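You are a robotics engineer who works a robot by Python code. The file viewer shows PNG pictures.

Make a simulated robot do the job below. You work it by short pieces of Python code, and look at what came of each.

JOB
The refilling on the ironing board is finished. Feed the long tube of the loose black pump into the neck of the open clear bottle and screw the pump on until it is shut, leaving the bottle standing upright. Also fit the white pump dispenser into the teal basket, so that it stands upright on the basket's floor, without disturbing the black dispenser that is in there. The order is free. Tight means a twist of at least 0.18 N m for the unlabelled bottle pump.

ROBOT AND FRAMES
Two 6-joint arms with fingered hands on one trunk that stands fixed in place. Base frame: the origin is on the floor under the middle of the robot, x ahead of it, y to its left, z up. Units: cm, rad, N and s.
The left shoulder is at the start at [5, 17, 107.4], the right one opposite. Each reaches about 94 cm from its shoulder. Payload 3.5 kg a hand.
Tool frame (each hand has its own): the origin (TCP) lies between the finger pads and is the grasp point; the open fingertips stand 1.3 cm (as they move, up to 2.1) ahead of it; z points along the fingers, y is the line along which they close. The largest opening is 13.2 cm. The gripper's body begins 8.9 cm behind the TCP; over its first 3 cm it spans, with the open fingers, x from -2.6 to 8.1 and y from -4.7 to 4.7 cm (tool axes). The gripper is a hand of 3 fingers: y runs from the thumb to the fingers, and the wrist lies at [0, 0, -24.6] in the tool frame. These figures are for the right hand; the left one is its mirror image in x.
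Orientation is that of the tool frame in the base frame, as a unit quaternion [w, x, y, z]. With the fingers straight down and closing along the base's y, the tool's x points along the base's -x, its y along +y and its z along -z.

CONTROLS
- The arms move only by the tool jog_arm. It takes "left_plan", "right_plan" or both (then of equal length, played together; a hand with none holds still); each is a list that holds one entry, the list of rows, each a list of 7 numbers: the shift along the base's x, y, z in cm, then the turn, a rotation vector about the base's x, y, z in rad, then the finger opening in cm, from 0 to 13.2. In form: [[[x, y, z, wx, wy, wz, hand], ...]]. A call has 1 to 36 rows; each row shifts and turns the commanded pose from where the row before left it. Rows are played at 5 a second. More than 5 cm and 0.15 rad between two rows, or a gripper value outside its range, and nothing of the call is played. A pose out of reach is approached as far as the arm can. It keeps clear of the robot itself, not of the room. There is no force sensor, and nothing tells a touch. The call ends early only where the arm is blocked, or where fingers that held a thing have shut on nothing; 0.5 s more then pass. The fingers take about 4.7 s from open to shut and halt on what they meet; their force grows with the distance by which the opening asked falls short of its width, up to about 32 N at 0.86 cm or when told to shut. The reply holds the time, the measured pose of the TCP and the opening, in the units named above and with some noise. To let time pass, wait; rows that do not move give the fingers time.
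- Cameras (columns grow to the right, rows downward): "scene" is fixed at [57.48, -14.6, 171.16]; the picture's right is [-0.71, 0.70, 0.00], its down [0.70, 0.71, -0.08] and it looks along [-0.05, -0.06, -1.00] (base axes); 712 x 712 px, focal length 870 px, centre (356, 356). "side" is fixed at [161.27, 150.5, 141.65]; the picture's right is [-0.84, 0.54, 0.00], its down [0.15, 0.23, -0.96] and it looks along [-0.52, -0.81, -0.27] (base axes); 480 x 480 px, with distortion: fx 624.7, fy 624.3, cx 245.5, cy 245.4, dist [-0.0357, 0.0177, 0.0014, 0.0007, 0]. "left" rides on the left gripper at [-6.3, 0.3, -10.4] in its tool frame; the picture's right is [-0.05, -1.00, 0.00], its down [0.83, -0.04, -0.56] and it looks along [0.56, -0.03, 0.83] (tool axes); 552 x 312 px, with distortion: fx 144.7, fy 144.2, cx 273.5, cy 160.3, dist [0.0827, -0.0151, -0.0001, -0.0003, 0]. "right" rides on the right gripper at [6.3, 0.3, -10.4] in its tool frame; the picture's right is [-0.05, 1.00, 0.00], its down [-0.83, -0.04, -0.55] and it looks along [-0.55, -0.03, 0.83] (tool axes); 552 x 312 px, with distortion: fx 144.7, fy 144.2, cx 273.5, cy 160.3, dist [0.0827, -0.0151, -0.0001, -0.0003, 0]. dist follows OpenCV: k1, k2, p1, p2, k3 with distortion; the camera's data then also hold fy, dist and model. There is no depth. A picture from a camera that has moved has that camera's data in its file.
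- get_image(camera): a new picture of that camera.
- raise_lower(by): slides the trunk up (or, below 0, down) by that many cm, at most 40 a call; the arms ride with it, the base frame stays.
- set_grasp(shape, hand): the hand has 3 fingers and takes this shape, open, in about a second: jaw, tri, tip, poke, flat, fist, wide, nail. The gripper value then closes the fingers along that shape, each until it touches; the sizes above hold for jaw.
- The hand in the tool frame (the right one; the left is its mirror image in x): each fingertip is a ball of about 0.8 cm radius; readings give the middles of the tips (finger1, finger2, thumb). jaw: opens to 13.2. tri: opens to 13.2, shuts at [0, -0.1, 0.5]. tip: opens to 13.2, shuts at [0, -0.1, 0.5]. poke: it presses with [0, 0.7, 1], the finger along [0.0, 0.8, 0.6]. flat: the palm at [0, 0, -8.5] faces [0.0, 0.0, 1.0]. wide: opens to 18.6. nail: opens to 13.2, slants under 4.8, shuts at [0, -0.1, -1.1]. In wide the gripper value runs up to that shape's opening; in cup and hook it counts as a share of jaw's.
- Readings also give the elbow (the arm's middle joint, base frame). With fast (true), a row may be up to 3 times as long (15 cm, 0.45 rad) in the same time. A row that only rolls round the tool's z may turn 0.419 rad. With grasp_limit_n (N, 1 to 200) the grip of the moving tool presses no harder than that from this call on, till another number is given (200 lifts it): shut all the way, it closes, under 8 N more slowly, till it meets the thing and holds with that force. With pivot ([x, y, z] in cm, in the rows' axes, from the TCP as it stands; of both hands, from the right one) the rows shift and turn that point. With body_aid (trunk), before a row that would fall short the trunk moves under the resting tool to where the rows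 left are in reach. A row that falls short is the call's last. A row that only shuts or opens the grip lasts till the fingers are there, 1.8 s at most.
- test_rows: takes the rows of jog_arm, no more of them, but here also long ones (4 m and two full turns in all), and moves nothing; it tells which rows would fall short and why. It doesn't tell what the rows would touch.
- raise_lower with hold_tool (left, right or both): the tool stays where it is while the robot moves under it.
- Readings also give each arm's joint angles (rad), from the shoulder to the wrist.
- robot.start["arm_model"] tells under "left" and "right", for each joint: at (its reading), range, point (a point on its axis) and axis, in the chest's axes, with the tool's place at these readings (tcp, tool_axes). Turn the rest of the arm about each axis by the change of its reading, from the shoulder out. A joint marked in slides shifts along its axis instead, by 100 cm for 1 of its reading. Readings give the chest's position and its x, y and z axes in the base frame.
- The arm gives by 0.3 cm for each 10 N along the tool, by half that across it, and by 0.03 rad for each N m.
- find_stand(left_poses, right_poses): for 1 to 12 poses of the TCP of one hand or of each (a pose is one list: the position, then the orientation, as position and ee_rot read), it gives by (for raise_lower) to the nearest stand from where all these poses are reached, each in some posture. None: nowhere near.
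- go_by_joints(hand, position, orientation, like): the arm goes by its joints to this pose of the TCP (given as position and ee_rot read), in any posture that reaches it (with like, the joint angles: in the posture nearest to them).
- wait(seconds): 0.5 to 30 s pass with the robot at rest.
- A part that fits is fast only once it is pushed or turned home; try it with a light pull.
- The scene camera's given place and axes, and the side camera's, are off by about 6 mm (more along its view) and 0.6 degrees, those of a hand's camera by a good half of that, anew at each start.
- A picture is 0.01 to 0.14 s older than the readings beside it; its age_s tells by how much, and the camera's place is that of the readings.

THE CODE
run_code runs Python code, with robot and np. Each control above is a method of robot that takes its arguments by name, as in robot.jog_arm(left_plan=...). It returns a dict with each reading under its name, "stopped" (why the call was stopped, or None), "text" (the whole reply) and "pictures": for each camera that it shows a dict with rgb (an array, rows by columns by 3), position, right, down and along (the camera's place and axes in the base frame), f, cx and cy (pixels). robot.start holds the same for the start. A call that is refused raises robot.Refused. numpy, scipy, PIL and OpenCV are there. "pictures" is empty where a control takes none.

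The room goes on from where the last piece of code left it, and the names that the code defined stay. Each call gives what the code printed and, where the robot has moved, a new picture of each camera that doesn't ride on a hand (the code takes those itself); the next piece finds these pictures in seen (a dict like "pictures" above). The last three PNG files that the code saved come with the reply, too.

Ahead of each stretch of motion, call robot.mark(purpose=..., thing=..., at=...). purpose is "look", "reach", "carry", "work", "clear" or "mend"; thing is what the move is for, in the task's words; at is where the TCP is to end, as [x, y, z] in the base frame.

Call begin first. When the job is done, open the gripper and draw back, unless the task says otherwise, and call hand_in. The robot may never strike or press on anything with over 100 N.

Request:
begin()

```text
The code runs in /workdir/runs/start0.
t: 0.0
left_position: [57.28, 1.97, 97.62]
left_ee_rot: [0.0, 0.001, 1.0, 0.001]
left_gripper_width: 13.19
left_shape: jaw
left_fingertips: [[-1.18, 7.45, 0.44], [1.15, 7.45, 0.48], [0.02, -7.56, 0.33]]
left_joint angles: [-0.281, 1.838, 0.0, 0.143, 0.0, -1.838, 1.852]
left_elbow: [47.92, 4.58, 119.35]
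right_position: [44.95, -46.79, 100.28]
right_ee_rot: [0.0, -0.001, 1.0, -0.001]
right_gripper_width: 13.19
right_shape: jaw
right_fingertips: [[1.2, 7.42, 0.54], [-1.19, 7.42, 0.52], [-0.01, -7.48, 0.42]]
right_joint angles: [0.641, 1.913, 0.0, 0.106, 0.0, -1.911, -2.211]
right_elbow: [37.28, -40.75, 121.49]
trunk travel left (down, up): [-55.9, 15.1]
chest position: [0.1, -0.02, 107.18]
chest axes: [[1.0, 0.0002, -0.0008], [-0.0002, 1.0, 0.0006], [0.0008, -0.0006, 1.0]]
at 0 s; pictures: scene, side
```

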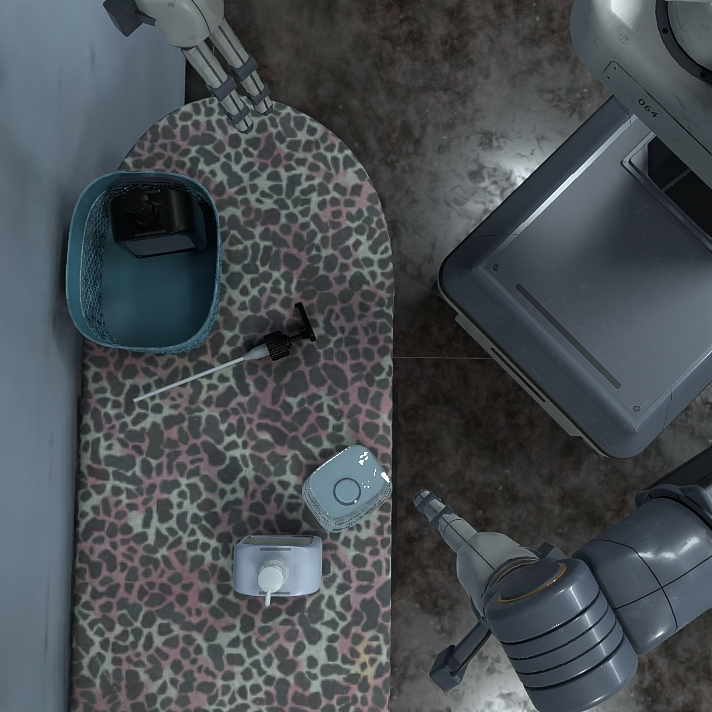

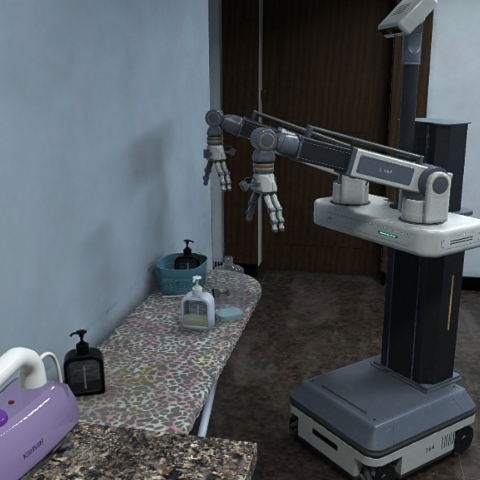

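```python
from PIL import Image
import cv2, json
print(robot.start.keys())
print(robot.start['arm_model'])
P=robot.start['pictures']
for k,v in P.items(): print(k,{a:b for a,b in v.items() if a!='rgb'})
def crop(p,box,s,name):
    im=Image.fromarray(p['rgb'] if isinstance(p,dict) else p).crop(box); im=im.resize((int(im.width*s),int(im.height*s)),Image.LANCZOS); im.save(name)
crop(P['scene'],(40,150,420,630),2.5,'a.png')
crop(P['side'],(140,220,280,350),7,'b.png')
L=robot.get_image(camera='left');R=robot.get_image(camera='right')
print(L['text'])
Image.fromarray(np.vstack([L['pictures']['left']['rgb'],R['pictures']['right']['rgb']])).resize((1104,1248),Image.LANCZOS).save('c.png')
```

```text
dict_keys(['stopped', 'text', 't', 'left_position', 'left_ee_rot', 'left_gripper_width', 'left_shape', 'left_fingertips', 'left_joint angles', 'left_elbow', 'right_position', 'right_ee_rot', 'right_gripper_width', 'right_shape', 'right_fingertips', 'right_joint angles', 'right_elbow', 'trunk travel left (down, up)', 'chest position', 'chest axes', 'pictures', 'arm_model'])
{'left': {'at': [-0.281, 1.83783, 0.0, 0.14382, 0.0, -1.83766, 1.85197], 'range': [[-1.8675, 1.8675], [0.66323, 2.40855], [0.0, 0.0], [0.0, 0.27925], [-2.86234, 2.86234], [-2.00713, 2.00713], [-3.00197, 3.00197]], 'point': [[4.92, 17.05, -12.93], [4.91, 17.06, 0.07], [32.71, 9.04, 8.01], [47.88, 4.66, 12.35], [47.88, 4.66, 12.35], [57.15, 1.99, 15.0], [57.15, 1.99, 8.5]], 'axis': [[-0.0008, 0.0006, 1.0], [-0.2773, -0.9608, 0.0003], [0.0, 0.0, 0.0], [0.9265, -0.2673, 0.2648], [-0.9265, 0.2673, -0.2648], [-0.2773, -0.9608, 0.0003], [-0.0009, 0.0006, 1.0]], 'slides': [False, False, False, True, False, False, False], 'tcp': [57.17, 1.98, -9.64], 'tool_axes': [[-1.0, -0.0002, -0.0009], [-0.0002, 1.0, -0.0006], [0.0009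, -0.0006, -1.0]]}, 'right': {'at': [0.64019, 1.91201, 0.0, 0.10664, 0.0, -1.91201, -2.21116], 'range': [[-1.8675, 1.8675], [0.66323, 2.40855], [0.0, 0.0], [0.0, 0.27925], [-2.86234, 2.86234], [-2.00713, 2.00713], [-3.00197, 3.00197]], 'point': [[4.92, -16.95, -12.91], [4.91, -16.94, 0.09], [27.58, -33.82, 10.16], [37.14, -40.95, 14.41], [37.14, -40.95, 14.41], [44.7, -46.57, 17.76], [44.7, -46.58, 11.26]], 'axis': [[0.0008, -0.0006, -1.0], [-0.5973, -0.802, 0.0], [0.0, 0.0, 0.0], [0.7555, -0.5627, 0.3356], [0.7555, -0.5627, 0.3356], [-0.5973, -0.802, 0.0], [0.0009, -0.0006, -1.0]], 'slides': [False, False, False, True, False, False, False], 'tcp': [44.72, -46.59, -6.87], 'tool_axes': [[-1.0, -0.0002, -0.0009], [-0.0002, 1.0, -0.0006], [0.0009, -0.0006, -1.0]]}}
scene {'position': array([ 57.48, -14.6 , 171.16]), 'right': array([-0.7103,  0.7039,  0.    ]), 'down': array([ 0.7018,  0.7082, -0.0779]), 'along': array([-0.0548, -0.0553, -0.997 ]), 'f': 870.2, 'cx': 356.0, 'cy': 356.0, 'age_s': 0.096}
right {'position': array([ 38.56, -46.38, 110.46]), 'right': array([5.080e-02, 9.987e-01, 9.000e-04]), 'down': array([ 0.8305, -0.0427,  0.5554]), 'along': array([ 0.5547, -0.0276, -0.8316]), 'f': 144.7, 'cx': 273.5, 'cy': 160.3, 'fy': 144.2, 'dist': array([ 0.0827, -0.0151, -0.0001, -0.0003,  0.    ]), 'model': 'radial', 'age_s': 0.043}
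left {'position': array([ 63.54,   2.01, 107.86]), 'right': array([ 5.320e-02, -9.986e-01,  9.000e-04]), 'down': array([-0.8303, -0.0437,  0.5556]), 'along': array([-0.5548, -0.0303, -0.8315]), 'f': 144.7, 'cx': 273.5, 'cy': 160.3, 'fy': 144.2, 'dist': array([ 0.0827, -0.0151, -0.0001, -0.0003,  0.    ]), 'model': 'radial', 'age_s': 0.04}
side {'position': array([161.27, 150.5 , 141.65]), 'right': array([-0.8387,  0.5446,  0.    ]), 'down': array([ 0.1466,  0.2257, -0.9631]), 'along': array([-0.5245, -0.8077, -0.2691]), 'f': 624.7, 'cx': 245.5, 'cy': 245.4, 'fy': 624.3, 'dist': array([-0.0357,  0.0177,  0.0014,  0.0007,  0.    ]), 'model': 'radial', 'age_s': 0.075}
taken
at 0 s; pictures: a.png, b.png, c.png
```

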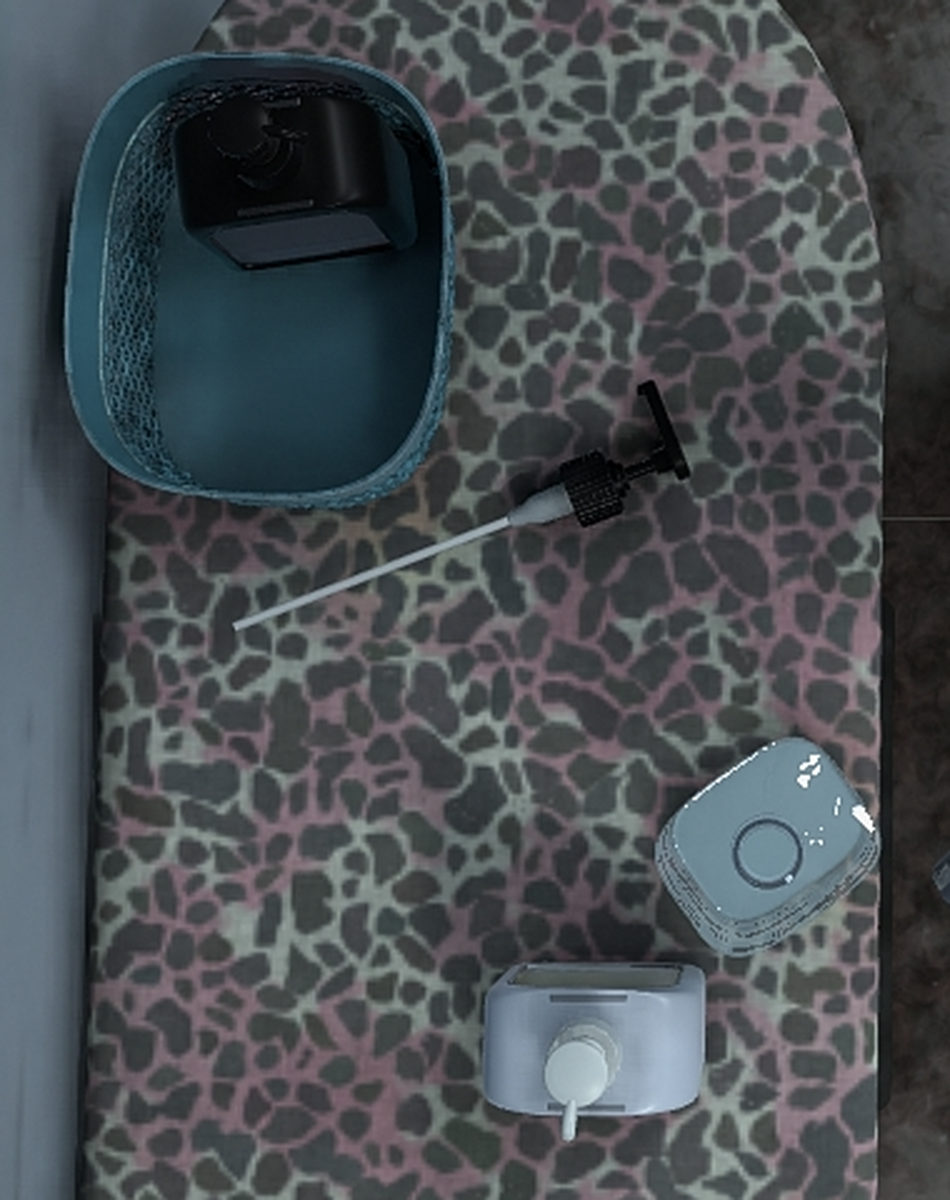

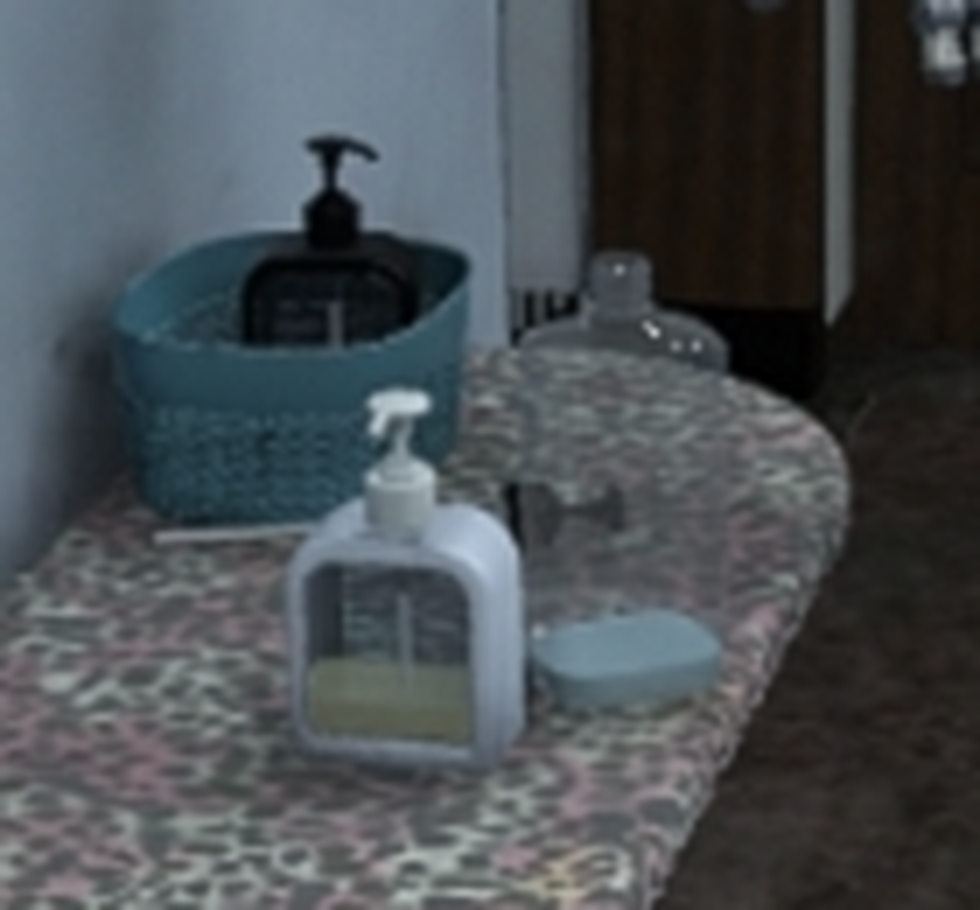

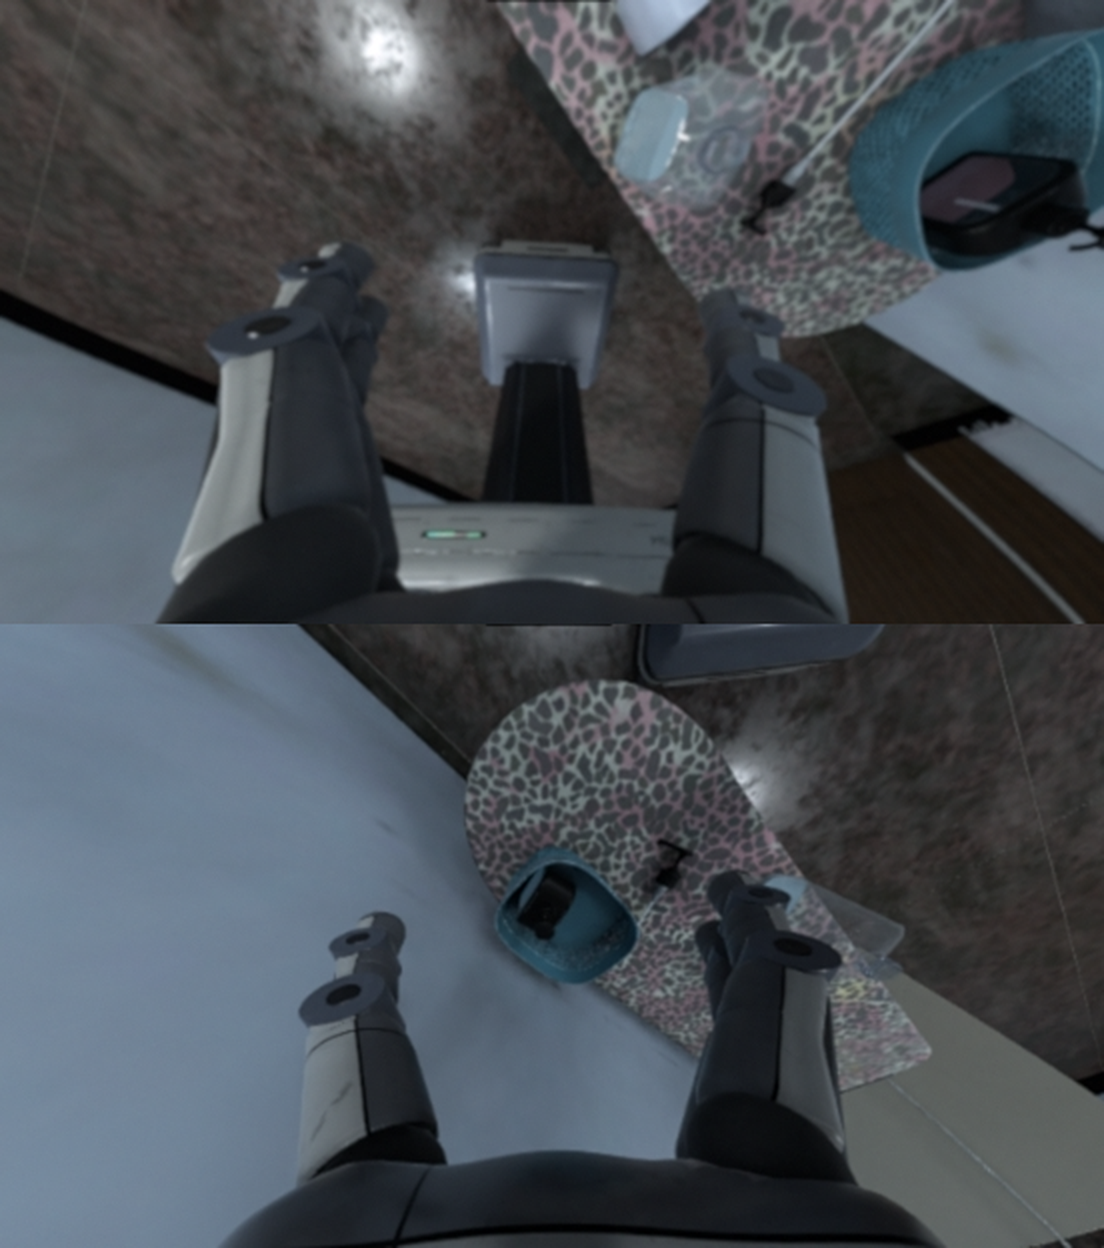

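```python
from scipy.spatial.transform import Rotation as Rot
np.set_printoptions(precision=3,suppress=True)
def Kd(p):
    K=np.array([[p['f'],0,p['cx']],[0,p.get('fy',p['f']),p['cy']],[0,0,1.]]); d=np.array(p.get('dist',np.zeros(5)),float); return K,d
def camR(p): return np.array([p['right'],p['down'],p['along']]).T
def ray(p,uv):
    K,d=Kd(p)
    x=cv2.undistortPointsIter(np.array([[uv]],float),K,d,None,None,(3,100,1e-9))[0,0]
    v=camR(p)@np.array([x[0],x[1],1]); return np.array(p['position'],float),v/np.linalg.norm(v)
def proj(p,X):
    K,d=Kd(p); X=np.atleast_2d(np.array(X,float)); c=(X-p['position'])@camR(p)
    return cv2.projectPoints(c,np.zeros(3),np.zeros(3),K,d)[0][:,0].squeeze()
def onz(p,uv,z):
    o,v=ray(p,uv); return o+v*(z-o[2])/v[2]
def tri(*obs):
    A=np.zeros((3,3));b=np.zeros(3);rs=[]
    for p,uv in obs:
        o,v=ray(p,uv);M=np.eye(3)-np.outer(v,v);A+=M;b+=M@o;rs.append((o,M))
    X=np.linalg.solve(A,b); return X,[round(float(np.linalg.norm(M@(X-o))),2) for o,M in rs]
def avg(cam,n=8):
    ps=[robot.get_image(camera=cam)['pictures'][cam] for i in range(n)]
    p=dict(ps[0]); p['rgb']=np.mean([q['rgb'].astype(float) for q in ps],0).round().astype(np.uint8)
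    for k in ['position','right','down','along']: p[k]=np.mean([q[k] for q in ps],0)
    return p
from PIL import ImageDraw
def zoom(p,box,s,name=None,pts=None,gamma=1.0,grid=10):
    a=p['rgb'].astype(float)/255; a=(a**gamma*255).astype(np.uint8)
    im=Image.fromarray(a).crop(box); im=im.resize((int(im.width*s),int(im.height*s)),Image.BICUBIC)
    d=ImageDraw.Draw(im)
    for x in range(-(-box[0]//grid)*grid,box[2],grid):
        X=(x-box[0]+.5)*s; d.line([X,0,X,8],fill=(255,255,0)); d.text((X+2,8),str(x),fill=(255,255,0))
    for y in range(-(-box[1]//grid)*grid,box[3],grid):
        Y=(y-box[1]+.5)*s; d.line([0,Y,8,Y],fill=(255,255,0)); d.text((10,Y-5),str(y),fill=(255,255,0))
    if pts is not None:
        for u,v in np.atleast_2d(pts):
            X=(u-box[0]+.5)*s;Y=(v-box[1]+.5)*s; d.ellipse([X-1.5,Y-1.5,X+1.5,Y+1.5],fill=(255,0,0))
    if name: im.save(name)
    return im
S0=avg('scene');D0=avg('side');L0=avg('left');R0=avg('right')
zoom(S0,(220,430,400,620),6,'a.png')
zoom(D0,(150,230,260,340),10,'b.png',gamma=.8)
zoom(L0,(290,0,490,140),6,'c.png')
```

```text
at 0 s; pictures: a.png, b.png, c.png
```

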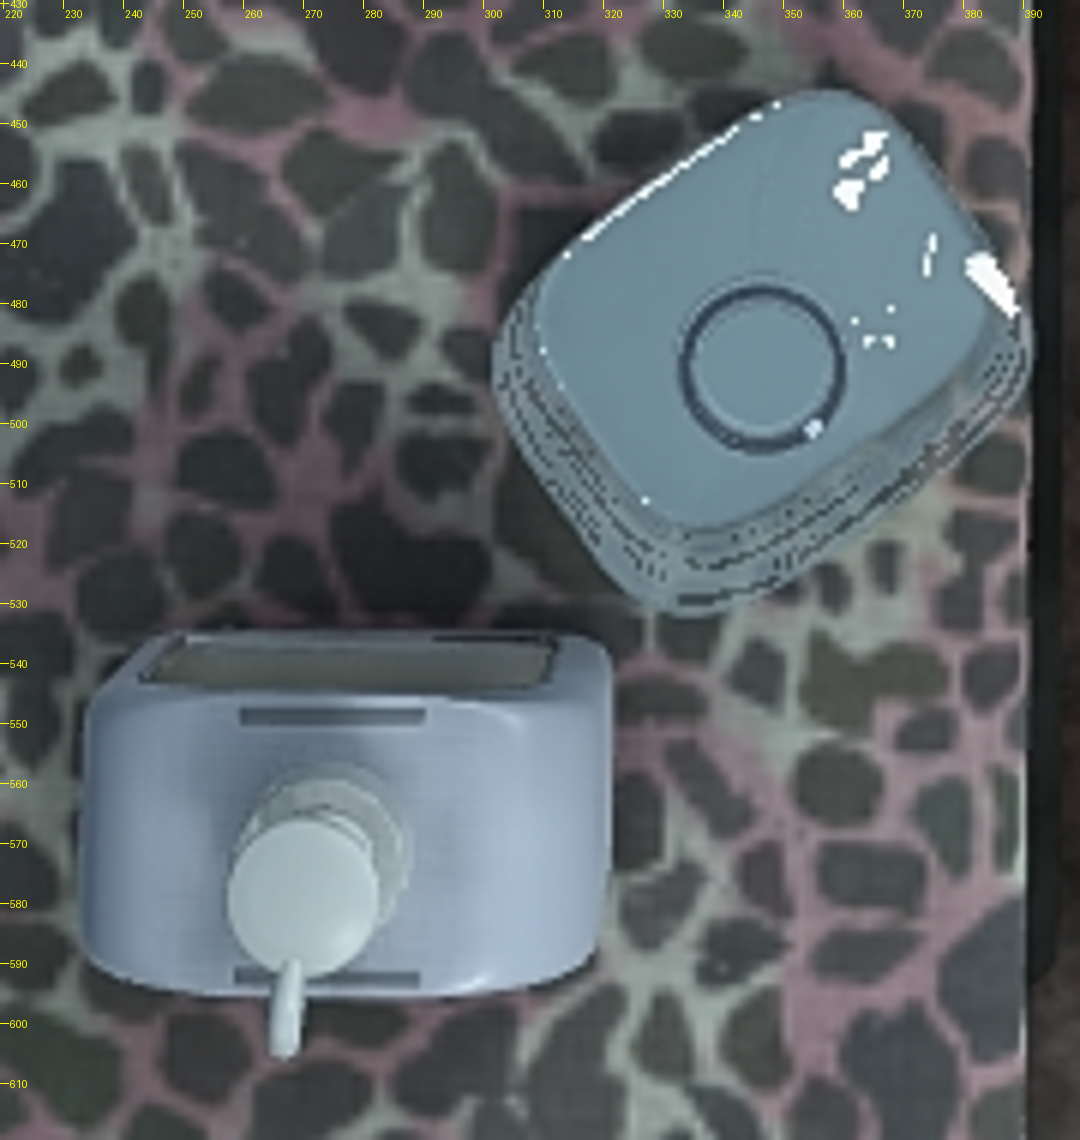

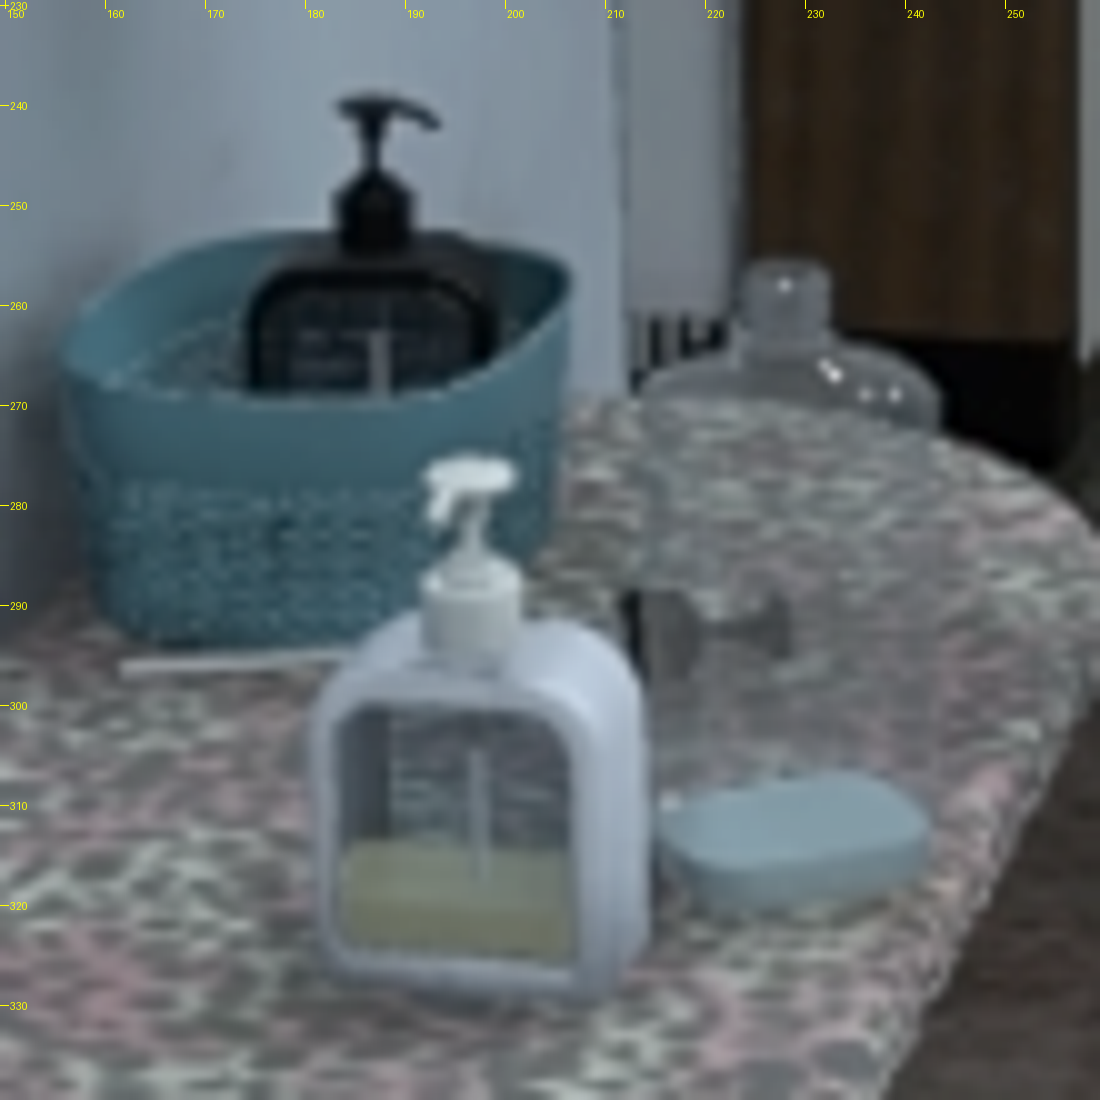

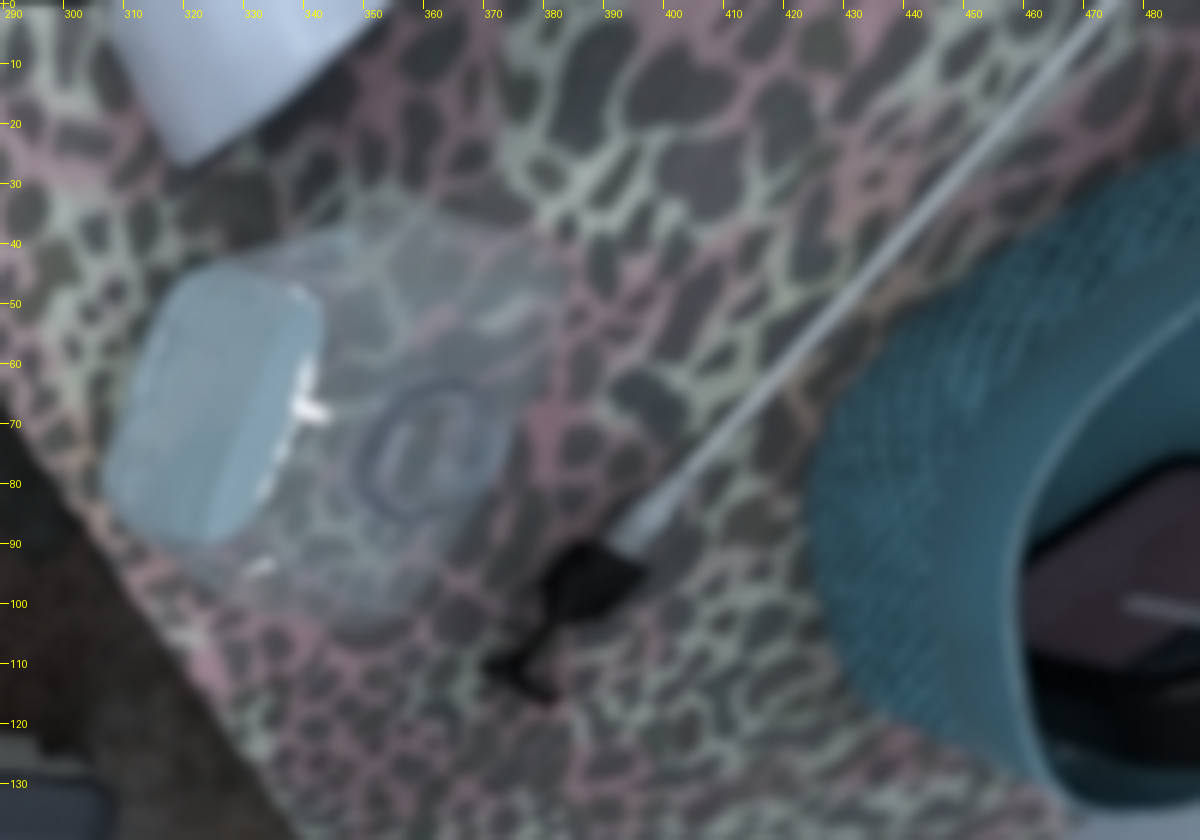

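```python
print('neck',tri((S0,(346.5,491)),(D0,(228,256.5))),tri((S0,(346.5,491)),(D0,(228,256.5)),(L0,(362,75))))
print('white top',tri((S0,(270,579)),(D0,(196.5,276.3))))
print('tube tip',tri((S0,(134,401)),(D0,(161.7,296.3))))
print('collar',tri((S0,(277,345)),(D0,(214.5,292.7)),(L0,(388,96))))
zoom(S0,(120,290,330,420),6,'a.png',gamma=.6)
zoom(S0,(55,160,235,365),6,'b.png',gamma=.6)
zoom(R0,(230,90,470,200),5,'c.png',gamma=.8)
```

```text
neck (array([ 62.917, -10.716,  85.261]), [0.2, 0.2]) (array([ 62.782, -10.39 ,  85.039]), [0.21, 0.56, 0.69])
white top (array([74.916, -9.675, 81.136]), [0.17, 0.17])
tube tip (array([ 74.73 , -35.466,  66.563]), [0.28, 0.28])
collar (array([ 57.608, -28.021,  66.613]), [0.05, 0.61, 0.6])
at 0 s; pictures: a.png, b.png, c.png
```

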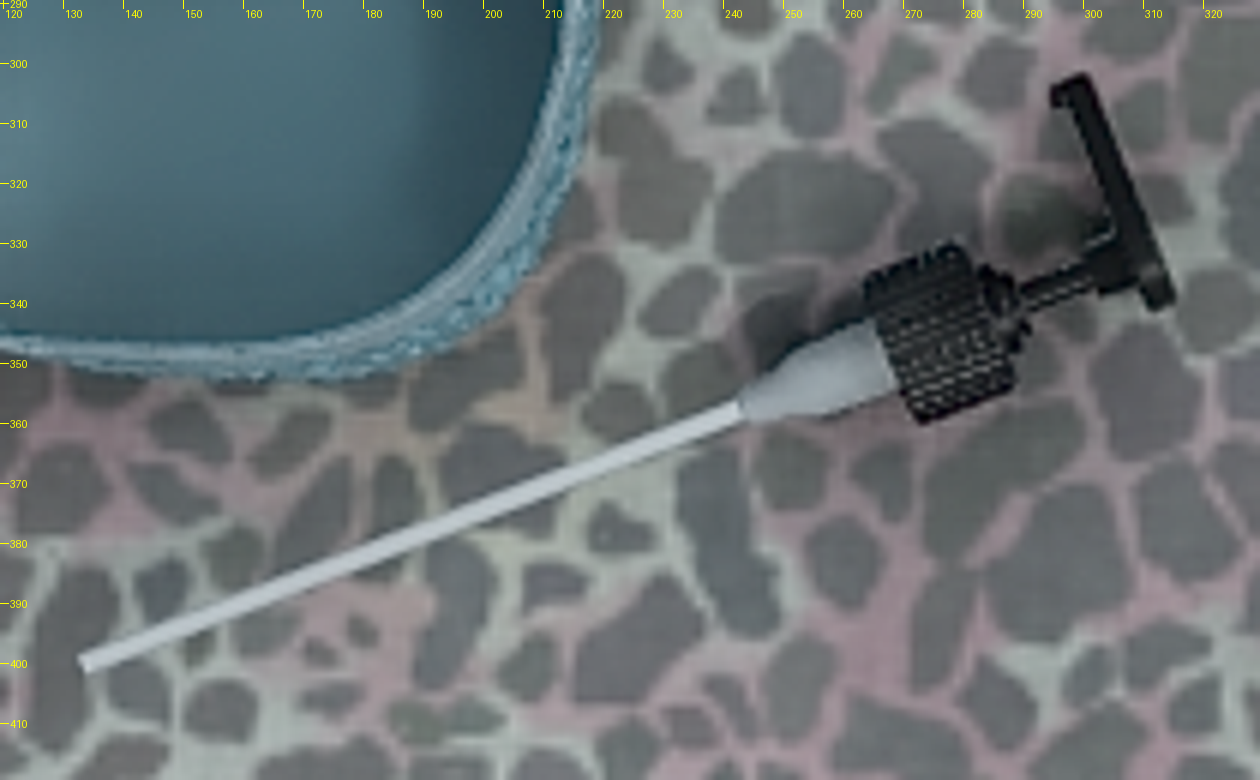

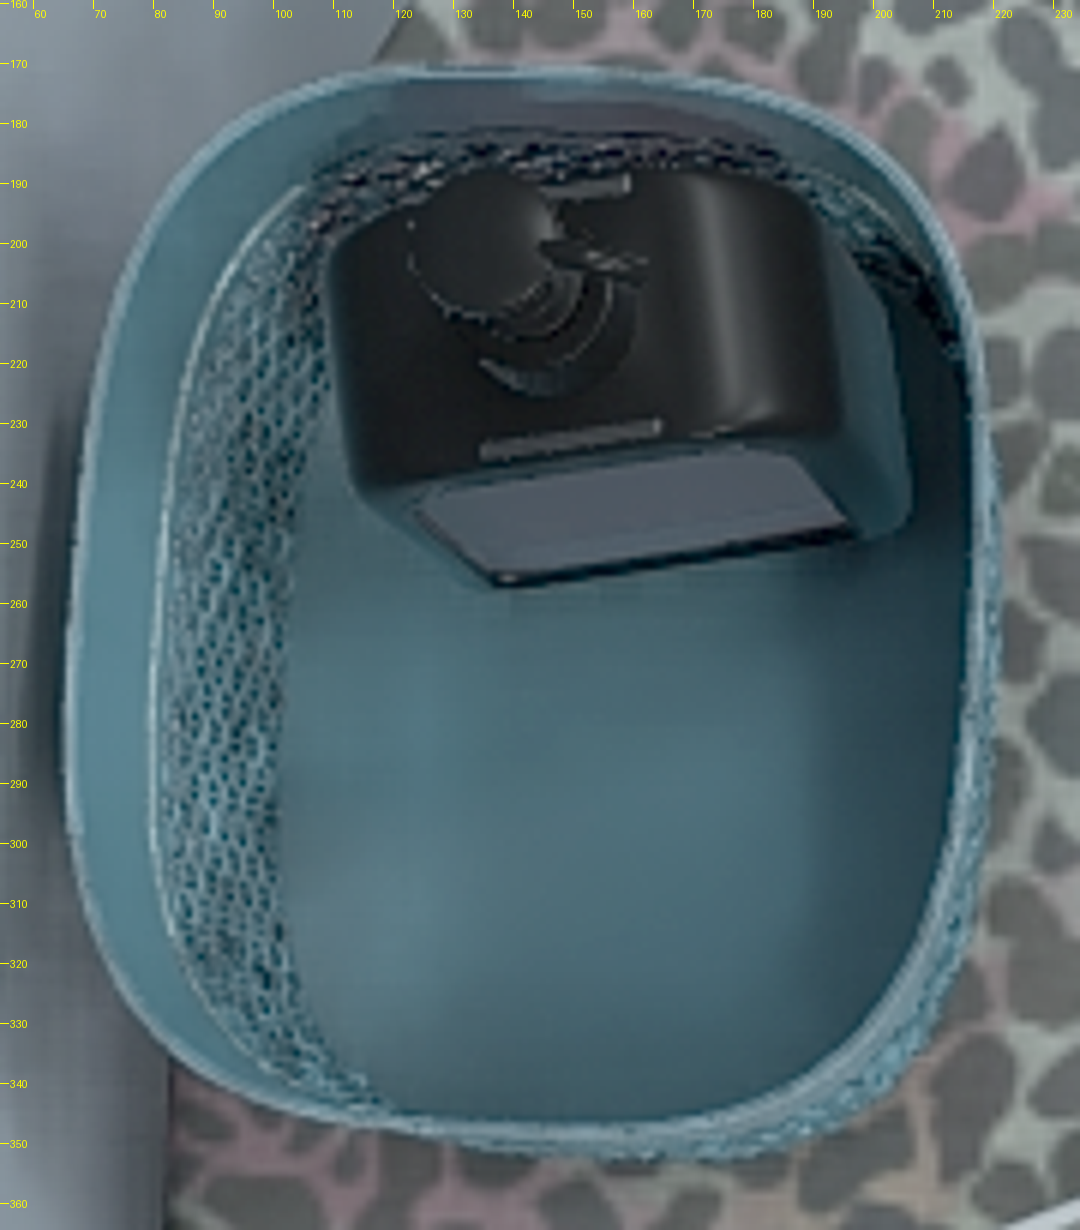

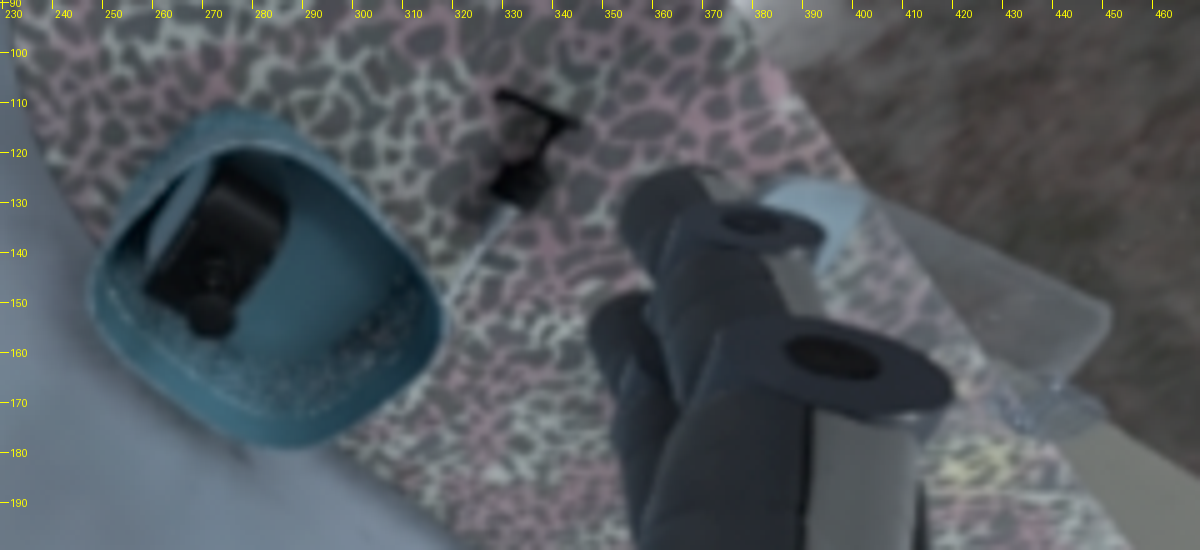

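```python
from scipy.optimize import least_squares
U=np.array([-0.7103,0.7039,0]);V=np.array([0.7039,0.7103,0]);Z=np.array([0,0,1.])
for p,n in ((S0,'scene'),(D0,'side'),(L0,'left'),(R0,'right')): p['cam']=n
_avg=avg
def avg(cam,n=6):
    p=_avg(cam,n);p['cam']=cam;return p
CAL={k:np.zeros(6) for k in ['scene','side','left','right']}; ZB=65.0
def cor(p,cal=None):
    c=(cal or CAL)[p['cam']]; R=camR(p); u,_,vt=np.linalg.svd(R);R=u@vt
    q=dict(p); q['position']=p['position']+R@c[:3]; R2=R@Rot.from_rotvec(c[3:]).as_matrix()
    q['right'],q['down'],q['along']=R2.T; return q
def rays(p,uv):
    K,d=Kd(p); x=cv2.undistortPointsIter(np.array(uv,float).reshape(-1,1,2),K,d,None,None,(3,60,1e-9))[:,0]
    v=np.c_[x,np.ones(len(x))]@camR(p).T; return v/np.linalg.norm(v,axis=1)[:,None]
def onzs(p,uv,z):
    v=rays(p,uv);o=p['position'];return o+v*((z-o[2])/v[:,2])[:,None]
# board mask in the first scene picture
mask=np.zeros((712,712),np.uint8)
cv2.fillPoly(mask,[np.array([(125,165),(150,130),(190,105),(215,105),(240,140),(280,115),(330,135),(370,185),(390,260),(387,710),(74,710),(85,360),(200,362),(228,320),(228,200),(200,165)])],255)
cv2.fillPoly(mask,[np.array([(296,485),(355,438),(392,470),(392,505),(328,540),(328,600),(275,612),(228,600),(228,530),(310,528)])],0)
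cv2.line(mask,(130,402),(260,352),0,16);cv2.fillPoly(mask,[np.array([(240,345),(295,295),(322,342),(270,368),(240,366)])],0)
def gray(a): return cv2.cvtColor(a,cv2.COLOR_RGB2GRAY).astype(np.float32)
def match(p,half=9,srch=7,step=12,thr=.8,blur=None):
    q=cor(p);s=cor(S0);H,W=p['rgb'].shape[:2];k=3
    uu,vv=np.meshgrid((np.arange(W*k)+.5)/k-.5,(np.arange(H*k)+.5)/k-.5)
    v=rays(q,np.c_[uu.ravel(),vv.ravel()]);ok=v[:,2]<-.05
    X=q['position']+v*((ZB-q['position'][2])/np.minimum(v[:,2],-.05))[:,None]
    c=(X-s['position'])@camR(s); m=(c[:,:2]/c[:,2:]*s['f']+356).astype(np.float32);m[~ok]=-10;m=m.reshape(H*k,W*k,2)
    pred=cv2.resize(cv2.remap(gray(S0['rgb']),m[...,0],m[...,1],cv2.INTER_LINEAR),(W,H),interpolation=cv2.INTER_AREA)
    pred=cv2.GaussianBlur(pred,(0,0),.6)
    pm=cv2.resize(cv2.remap(mask,m[...,0],m[...,1],cv2.INTER_NEAREST),(W,H),interpolation=cv2.INTER_AREA)
    g=gray(p['rgb']);out=[];b=half+srch
    for y in range(b,H-b,step):
        for x in range(b,W-b,step):
            if pm[y-half:y+half+1,x-half:x+half+1].min()<250: continue
            r=cv2.matchTemplate(g[y-b:y+b+1,x-b:x+b+1],pred[y-half:y+half+1,x-half:x+half+1],cv2.TM_CCOEFF_NORMED)
            j,i=np.unravel_index(r.argmax(),r.shape)
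            if r[j,i]<thr or min(i,j)==0 or max(i,j)==2*srch: continue
            dx=.5*(r[j,i-1]-r[j,i+1])/(r[j,i-1]-2*r[j,i]+r[j,i+1]);dy=.5*(r[j-1,i]-r[j+1,i])/(r[j-1,i]-2*r[j,i]+r[j+1,i])
            su=proj(s,onz(q,(x,y),ZB)); out.append([*su,x+i-srch+dx,y+j-srch+dy,i-srch+dx,j-srch+dy])
    return np.array(out)
M=[]
for p in (L0,R0,D0):
    m=match(p,half=9 if p is L0 else 7,step=12 if p is L0 else 8,thr=.75,srch=9); print(p['cam'],len(m),m[:,4:].mean(0) if len(m) else None,m[:,4:].std(0) if len(m) else None); M.append((p,m))
zoom(D0,(190,100,310,240),8,'a.png',gamma=.8)
zoom(S0,(390,470,560,700),5,'b.png',gamma=.8)
zoom(S0,(90,0,290,150),6,'c.png',gamma=.8)
```

```text
left 33 [-3.673  2.798] [0.687 1.159]
right 99 [-0.821 -4.789] [0.415 0.467]
side 22 [-0.767  0.796] [0.458 0.556]
at 0 s; pictures: a.png, b.png, c.png
```

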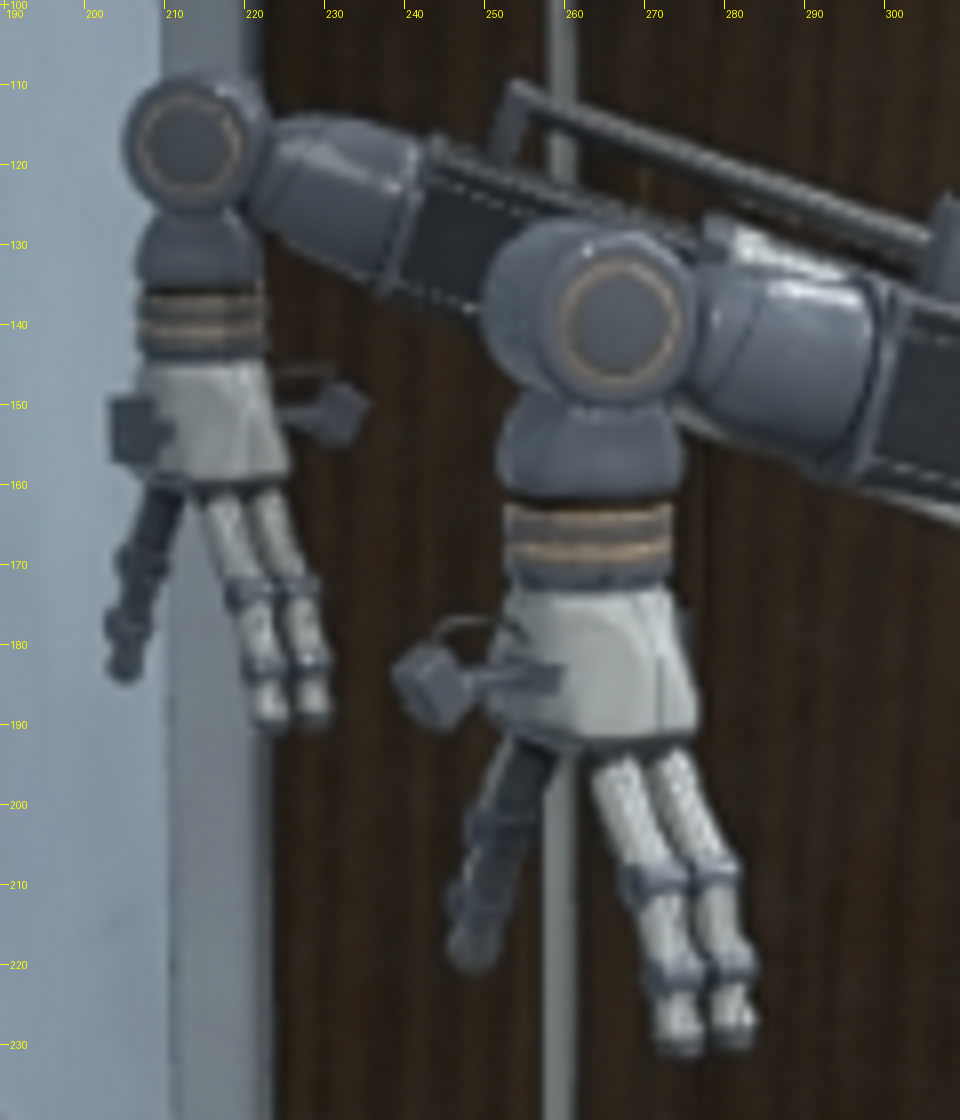

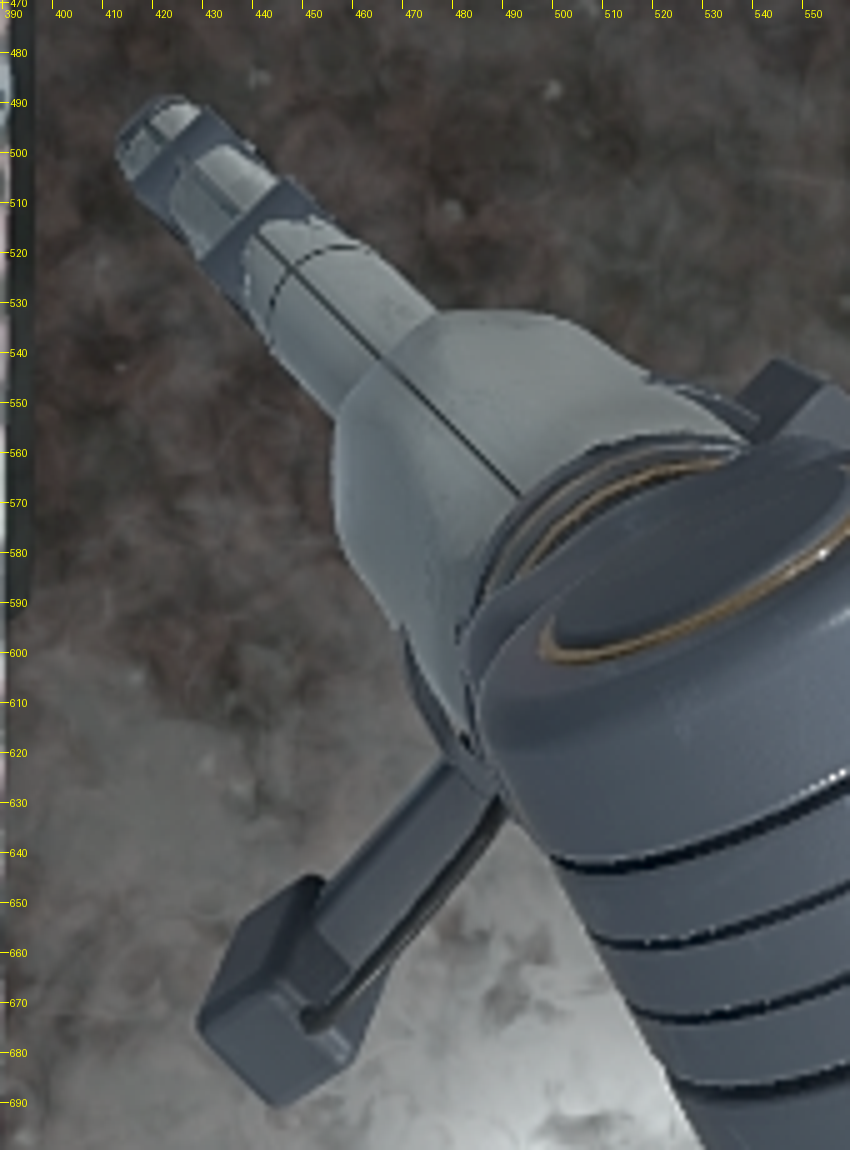

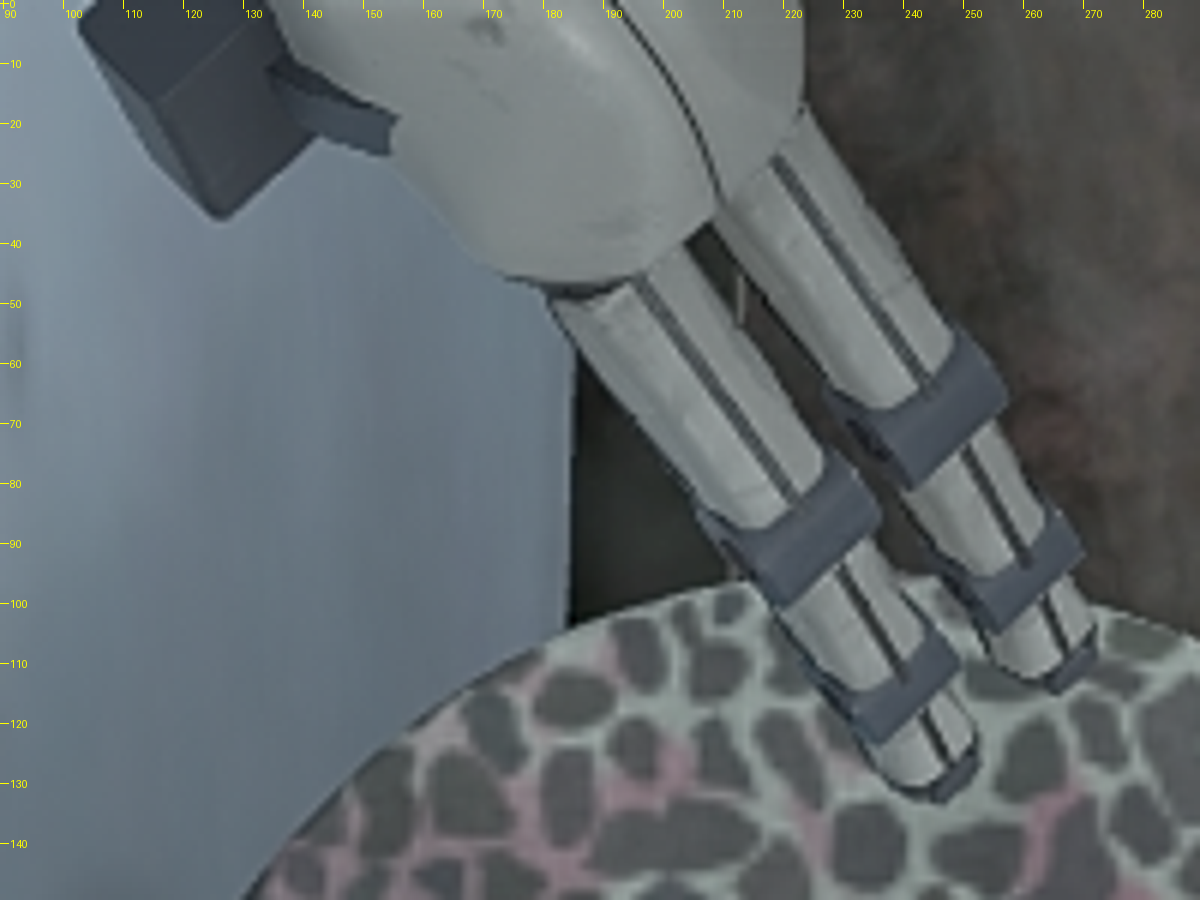

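```python
def q2R(q): return Rot.from_quat([q[1],q[2],q[3],q[0]])
def R2q(R): q=R.as_quat(); return [q[3],q[0],q[1],q[2]]
def pose(r,h): return np.array(r[h+'_position'],float),q2R(r[h+'_ee_rot'])
def tips(r,h): p,R=pose(r,h); return p+R.apply(np.array(r[h+'_fingertips']))
st=robot.start
tr,tl=tips(st,'right'),tips(st,'left')
print(proj(S0,tr),proj(S0,tl),proj(D0,tr),proj(D0,tl))
KP=[(S0,tr[0],(263.5,105.5),1.5),(S0,tr[1],(243.3,124),1.5),(S0,tl[2],(422,499),1.5),
    (D0,tr[0],(228.7,188),.6),(D0,tr[1],(223.3,188.3),.6),(D0,tr[2],(205,182.7),.6),(D0,tl[0],(274.3,228.7),.6),(D0,tl[1],(280.8,228),.6),(D0,tl[2],(248.7,217.8),.6)]
FREE=[[(S0,(346.5,491),.5),(D0,(228,256.5),.5),(L0,(362,75),1.5)],[(S0,(270,579),.5),(D0,(196.5,276.3),.5)],[(S0,(135,200),.7),(D0,(186.7,239.6),.5),(R0,(272,152.5),.7)]]
names=['scene','side','left','right']
def unpack(x): return {n:x[6*i:6*i+6] for i,n in enumerate(names)},x[24]
def res(x):
    cal,zb=unpack(x);r=[]
    for n in names:
        s=1 if n in('scene','side') else .55
        r+=list(cal[n]/(s*np.array([.45,.45,.8,.007,.007,.007])))
    s=cor(S0,cal)
    for i,(p,m) in enumerate(M):
        e=x[25+6*i:31+6*i];r+=list(e/np.array([.03,.03,.03,.001,.001,.001]))
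        c2=dict(cal);c2[p['cam']]=cal[p['cam']]+(e if p['cam']!='side' else 0)
        r+=list(((proj(cor(p,c2),onzs(s,m[:,:2],zb))-m[:,2:4])/.5).ravel())
    for p,X,uv,sg in KP: r+=list((proj(cor(p,cal),X)-uv)/sg)
    for ob in FREE:
        A=np.zeros((3,3));b=np.zeros(3)
        X,_=tri(*[(cor(p,cal),uv) for p,uv,sg in ob])
        for p,uv,sg in ob:
            o,v=ray(cor(p,cal),uv);Mx=(np.eye(3)-np.outer(v,v))*(p['f']/np.linalg.norm(X-o)/sg)**2;A+=Mx;b+=Mx@o
        X=np.linalg.solve(A,b)
        for p,uv,sg in ob: r+=list((proj(cor(p,cal),X)-uv)/sg)
    return np.array(r)
def bundle():
    global CAL,ZB
    x0=np.r_[np.concatenate([CAL[n] for n in names]),ZB,np.zeros(6*len(M))]
    o=least_squares(res,x0,loss='soft_l1',f_scale=2,x_scale='jac');CAL,ZB=unpack(o.x)
    C=np.linalg.inv(o.jac.T@o.jac)
    print(CAL,'ZB',ZB,'+-',C[24,24]**.5,'rms',np.sqrt(np.mean(o.fun**2)))
    return o
o=bundle()
M=[(p,match(p,half=9 if p is L0 else 7,step=10 if p is L0 else 8,thr=.8,srch=4)) for p in (L0,R0,D0)]
for p,m in M: print(len(m),m[:,4:].mean(0),m[:,4:].std(0))
o=bundle();print(o.fun[-34:])
s,d,l,r_=cor(S0),cor(D0),cor(L0),cor(R0)
print('neck',tri((s,(346.5,491)),(d,(228,256.5))),tri((s,(346.5,491)),(d,(228,256.5)),(l,(362,75))))
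print('white top',tri((s,(270,579)),(d,(196.5,276.1))))
print('black top',tri((s,(135,200)),(d,(186.7,239.6))))
print('tube tip',tri((s,(133.5,400.3)),(d,(161.7,296.3))))
print('collar',tri((s,(276,345)),(d,(214.5,292.7)),(l,(388,96)),(r_,(333,126.5))))
```

```text
[[264.937  99.415]
 [244.606 118.849]
 [131.926 -12.528]] [[550.819 638.248]
 [570.266 618.055]
 [433.41  498.366]] [[232.181 191.068]
 [226.552 191.686]
 [208.78  184.951]] [[278.087 231.181]
 [284.615 230.238]
 [252.765 220.308]]
{'scene': array([-0.026,  0.133, -0.78 ,  0.005,  0.007, -0.008]), 'side': array([ 0.141, -0.166, -0.582, -0.005,  0.005,  0.004]), 'left': array([-0.087,  0.081,  0.114, -0.004,  0.001, -0.006]), 'right': array([-0.159,  0.324, -0.628, -0.003, -0.001,  0.001])} ZB 63.886705731175944 +- 0.16779486193333337 rms 0.3300290916714771
51 [0.08  0.022] [0.107 0.086]
103 [0.011 0.019] [0.033 0.04 ]
19 [0.017 0.012] [0.04  0.041]
{'scene': array([-0.034,  0.117, -0.816,  0.005,  0.008, -0.008]), 'side': array([ 0.145, -0.181, -0.516, -0.005,  0.005,  0.004]), 'left': array([-0.1  ,  0.075,  0.054, -0.005,  0.001, -0.006]), 'right': array([-0.143,  0.325, -0.657, -0.003, -0.001,  0.001])} ZB 63.898444759852055 +- 0.178409043040905 rms 0.293075459603073
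[-1.1   -0.488 -1.151 -0.17   2.152  0.995 -0.232  0.743 -0.596  1.312
  0.307 -0.51   0.18  -0.433  0.193 -0.885  0.756 -0.245 -0.105  0.165
  0.454  0.281  1.076  0.757 -0.094  0.025  0.267  0.027  0.405 -0.244
  0.015  0.549 -0.26   1.076]
neck (array([ 62.17 , -10.229,  84.378]), [0.04, 0.04]) (array([ 62.22 , -10.117,  84.326]), [0.12, 0.1, 0.16])
white top (array([74.294, -9.103, 80.432]), [0.03, 0.03])
black top (array([ 56.991, -47.851,  80.548]), [0.01, 0.01])
tube tip (array([ 74.018, -35.275,  65.604]), [0.0, 0.0])
collar (array([ 56.916, -28.117,  65.553]), [0.07, 0.08, 0.05, 0.07])
at 0 s; pictures: none, as the robot has not moved
```

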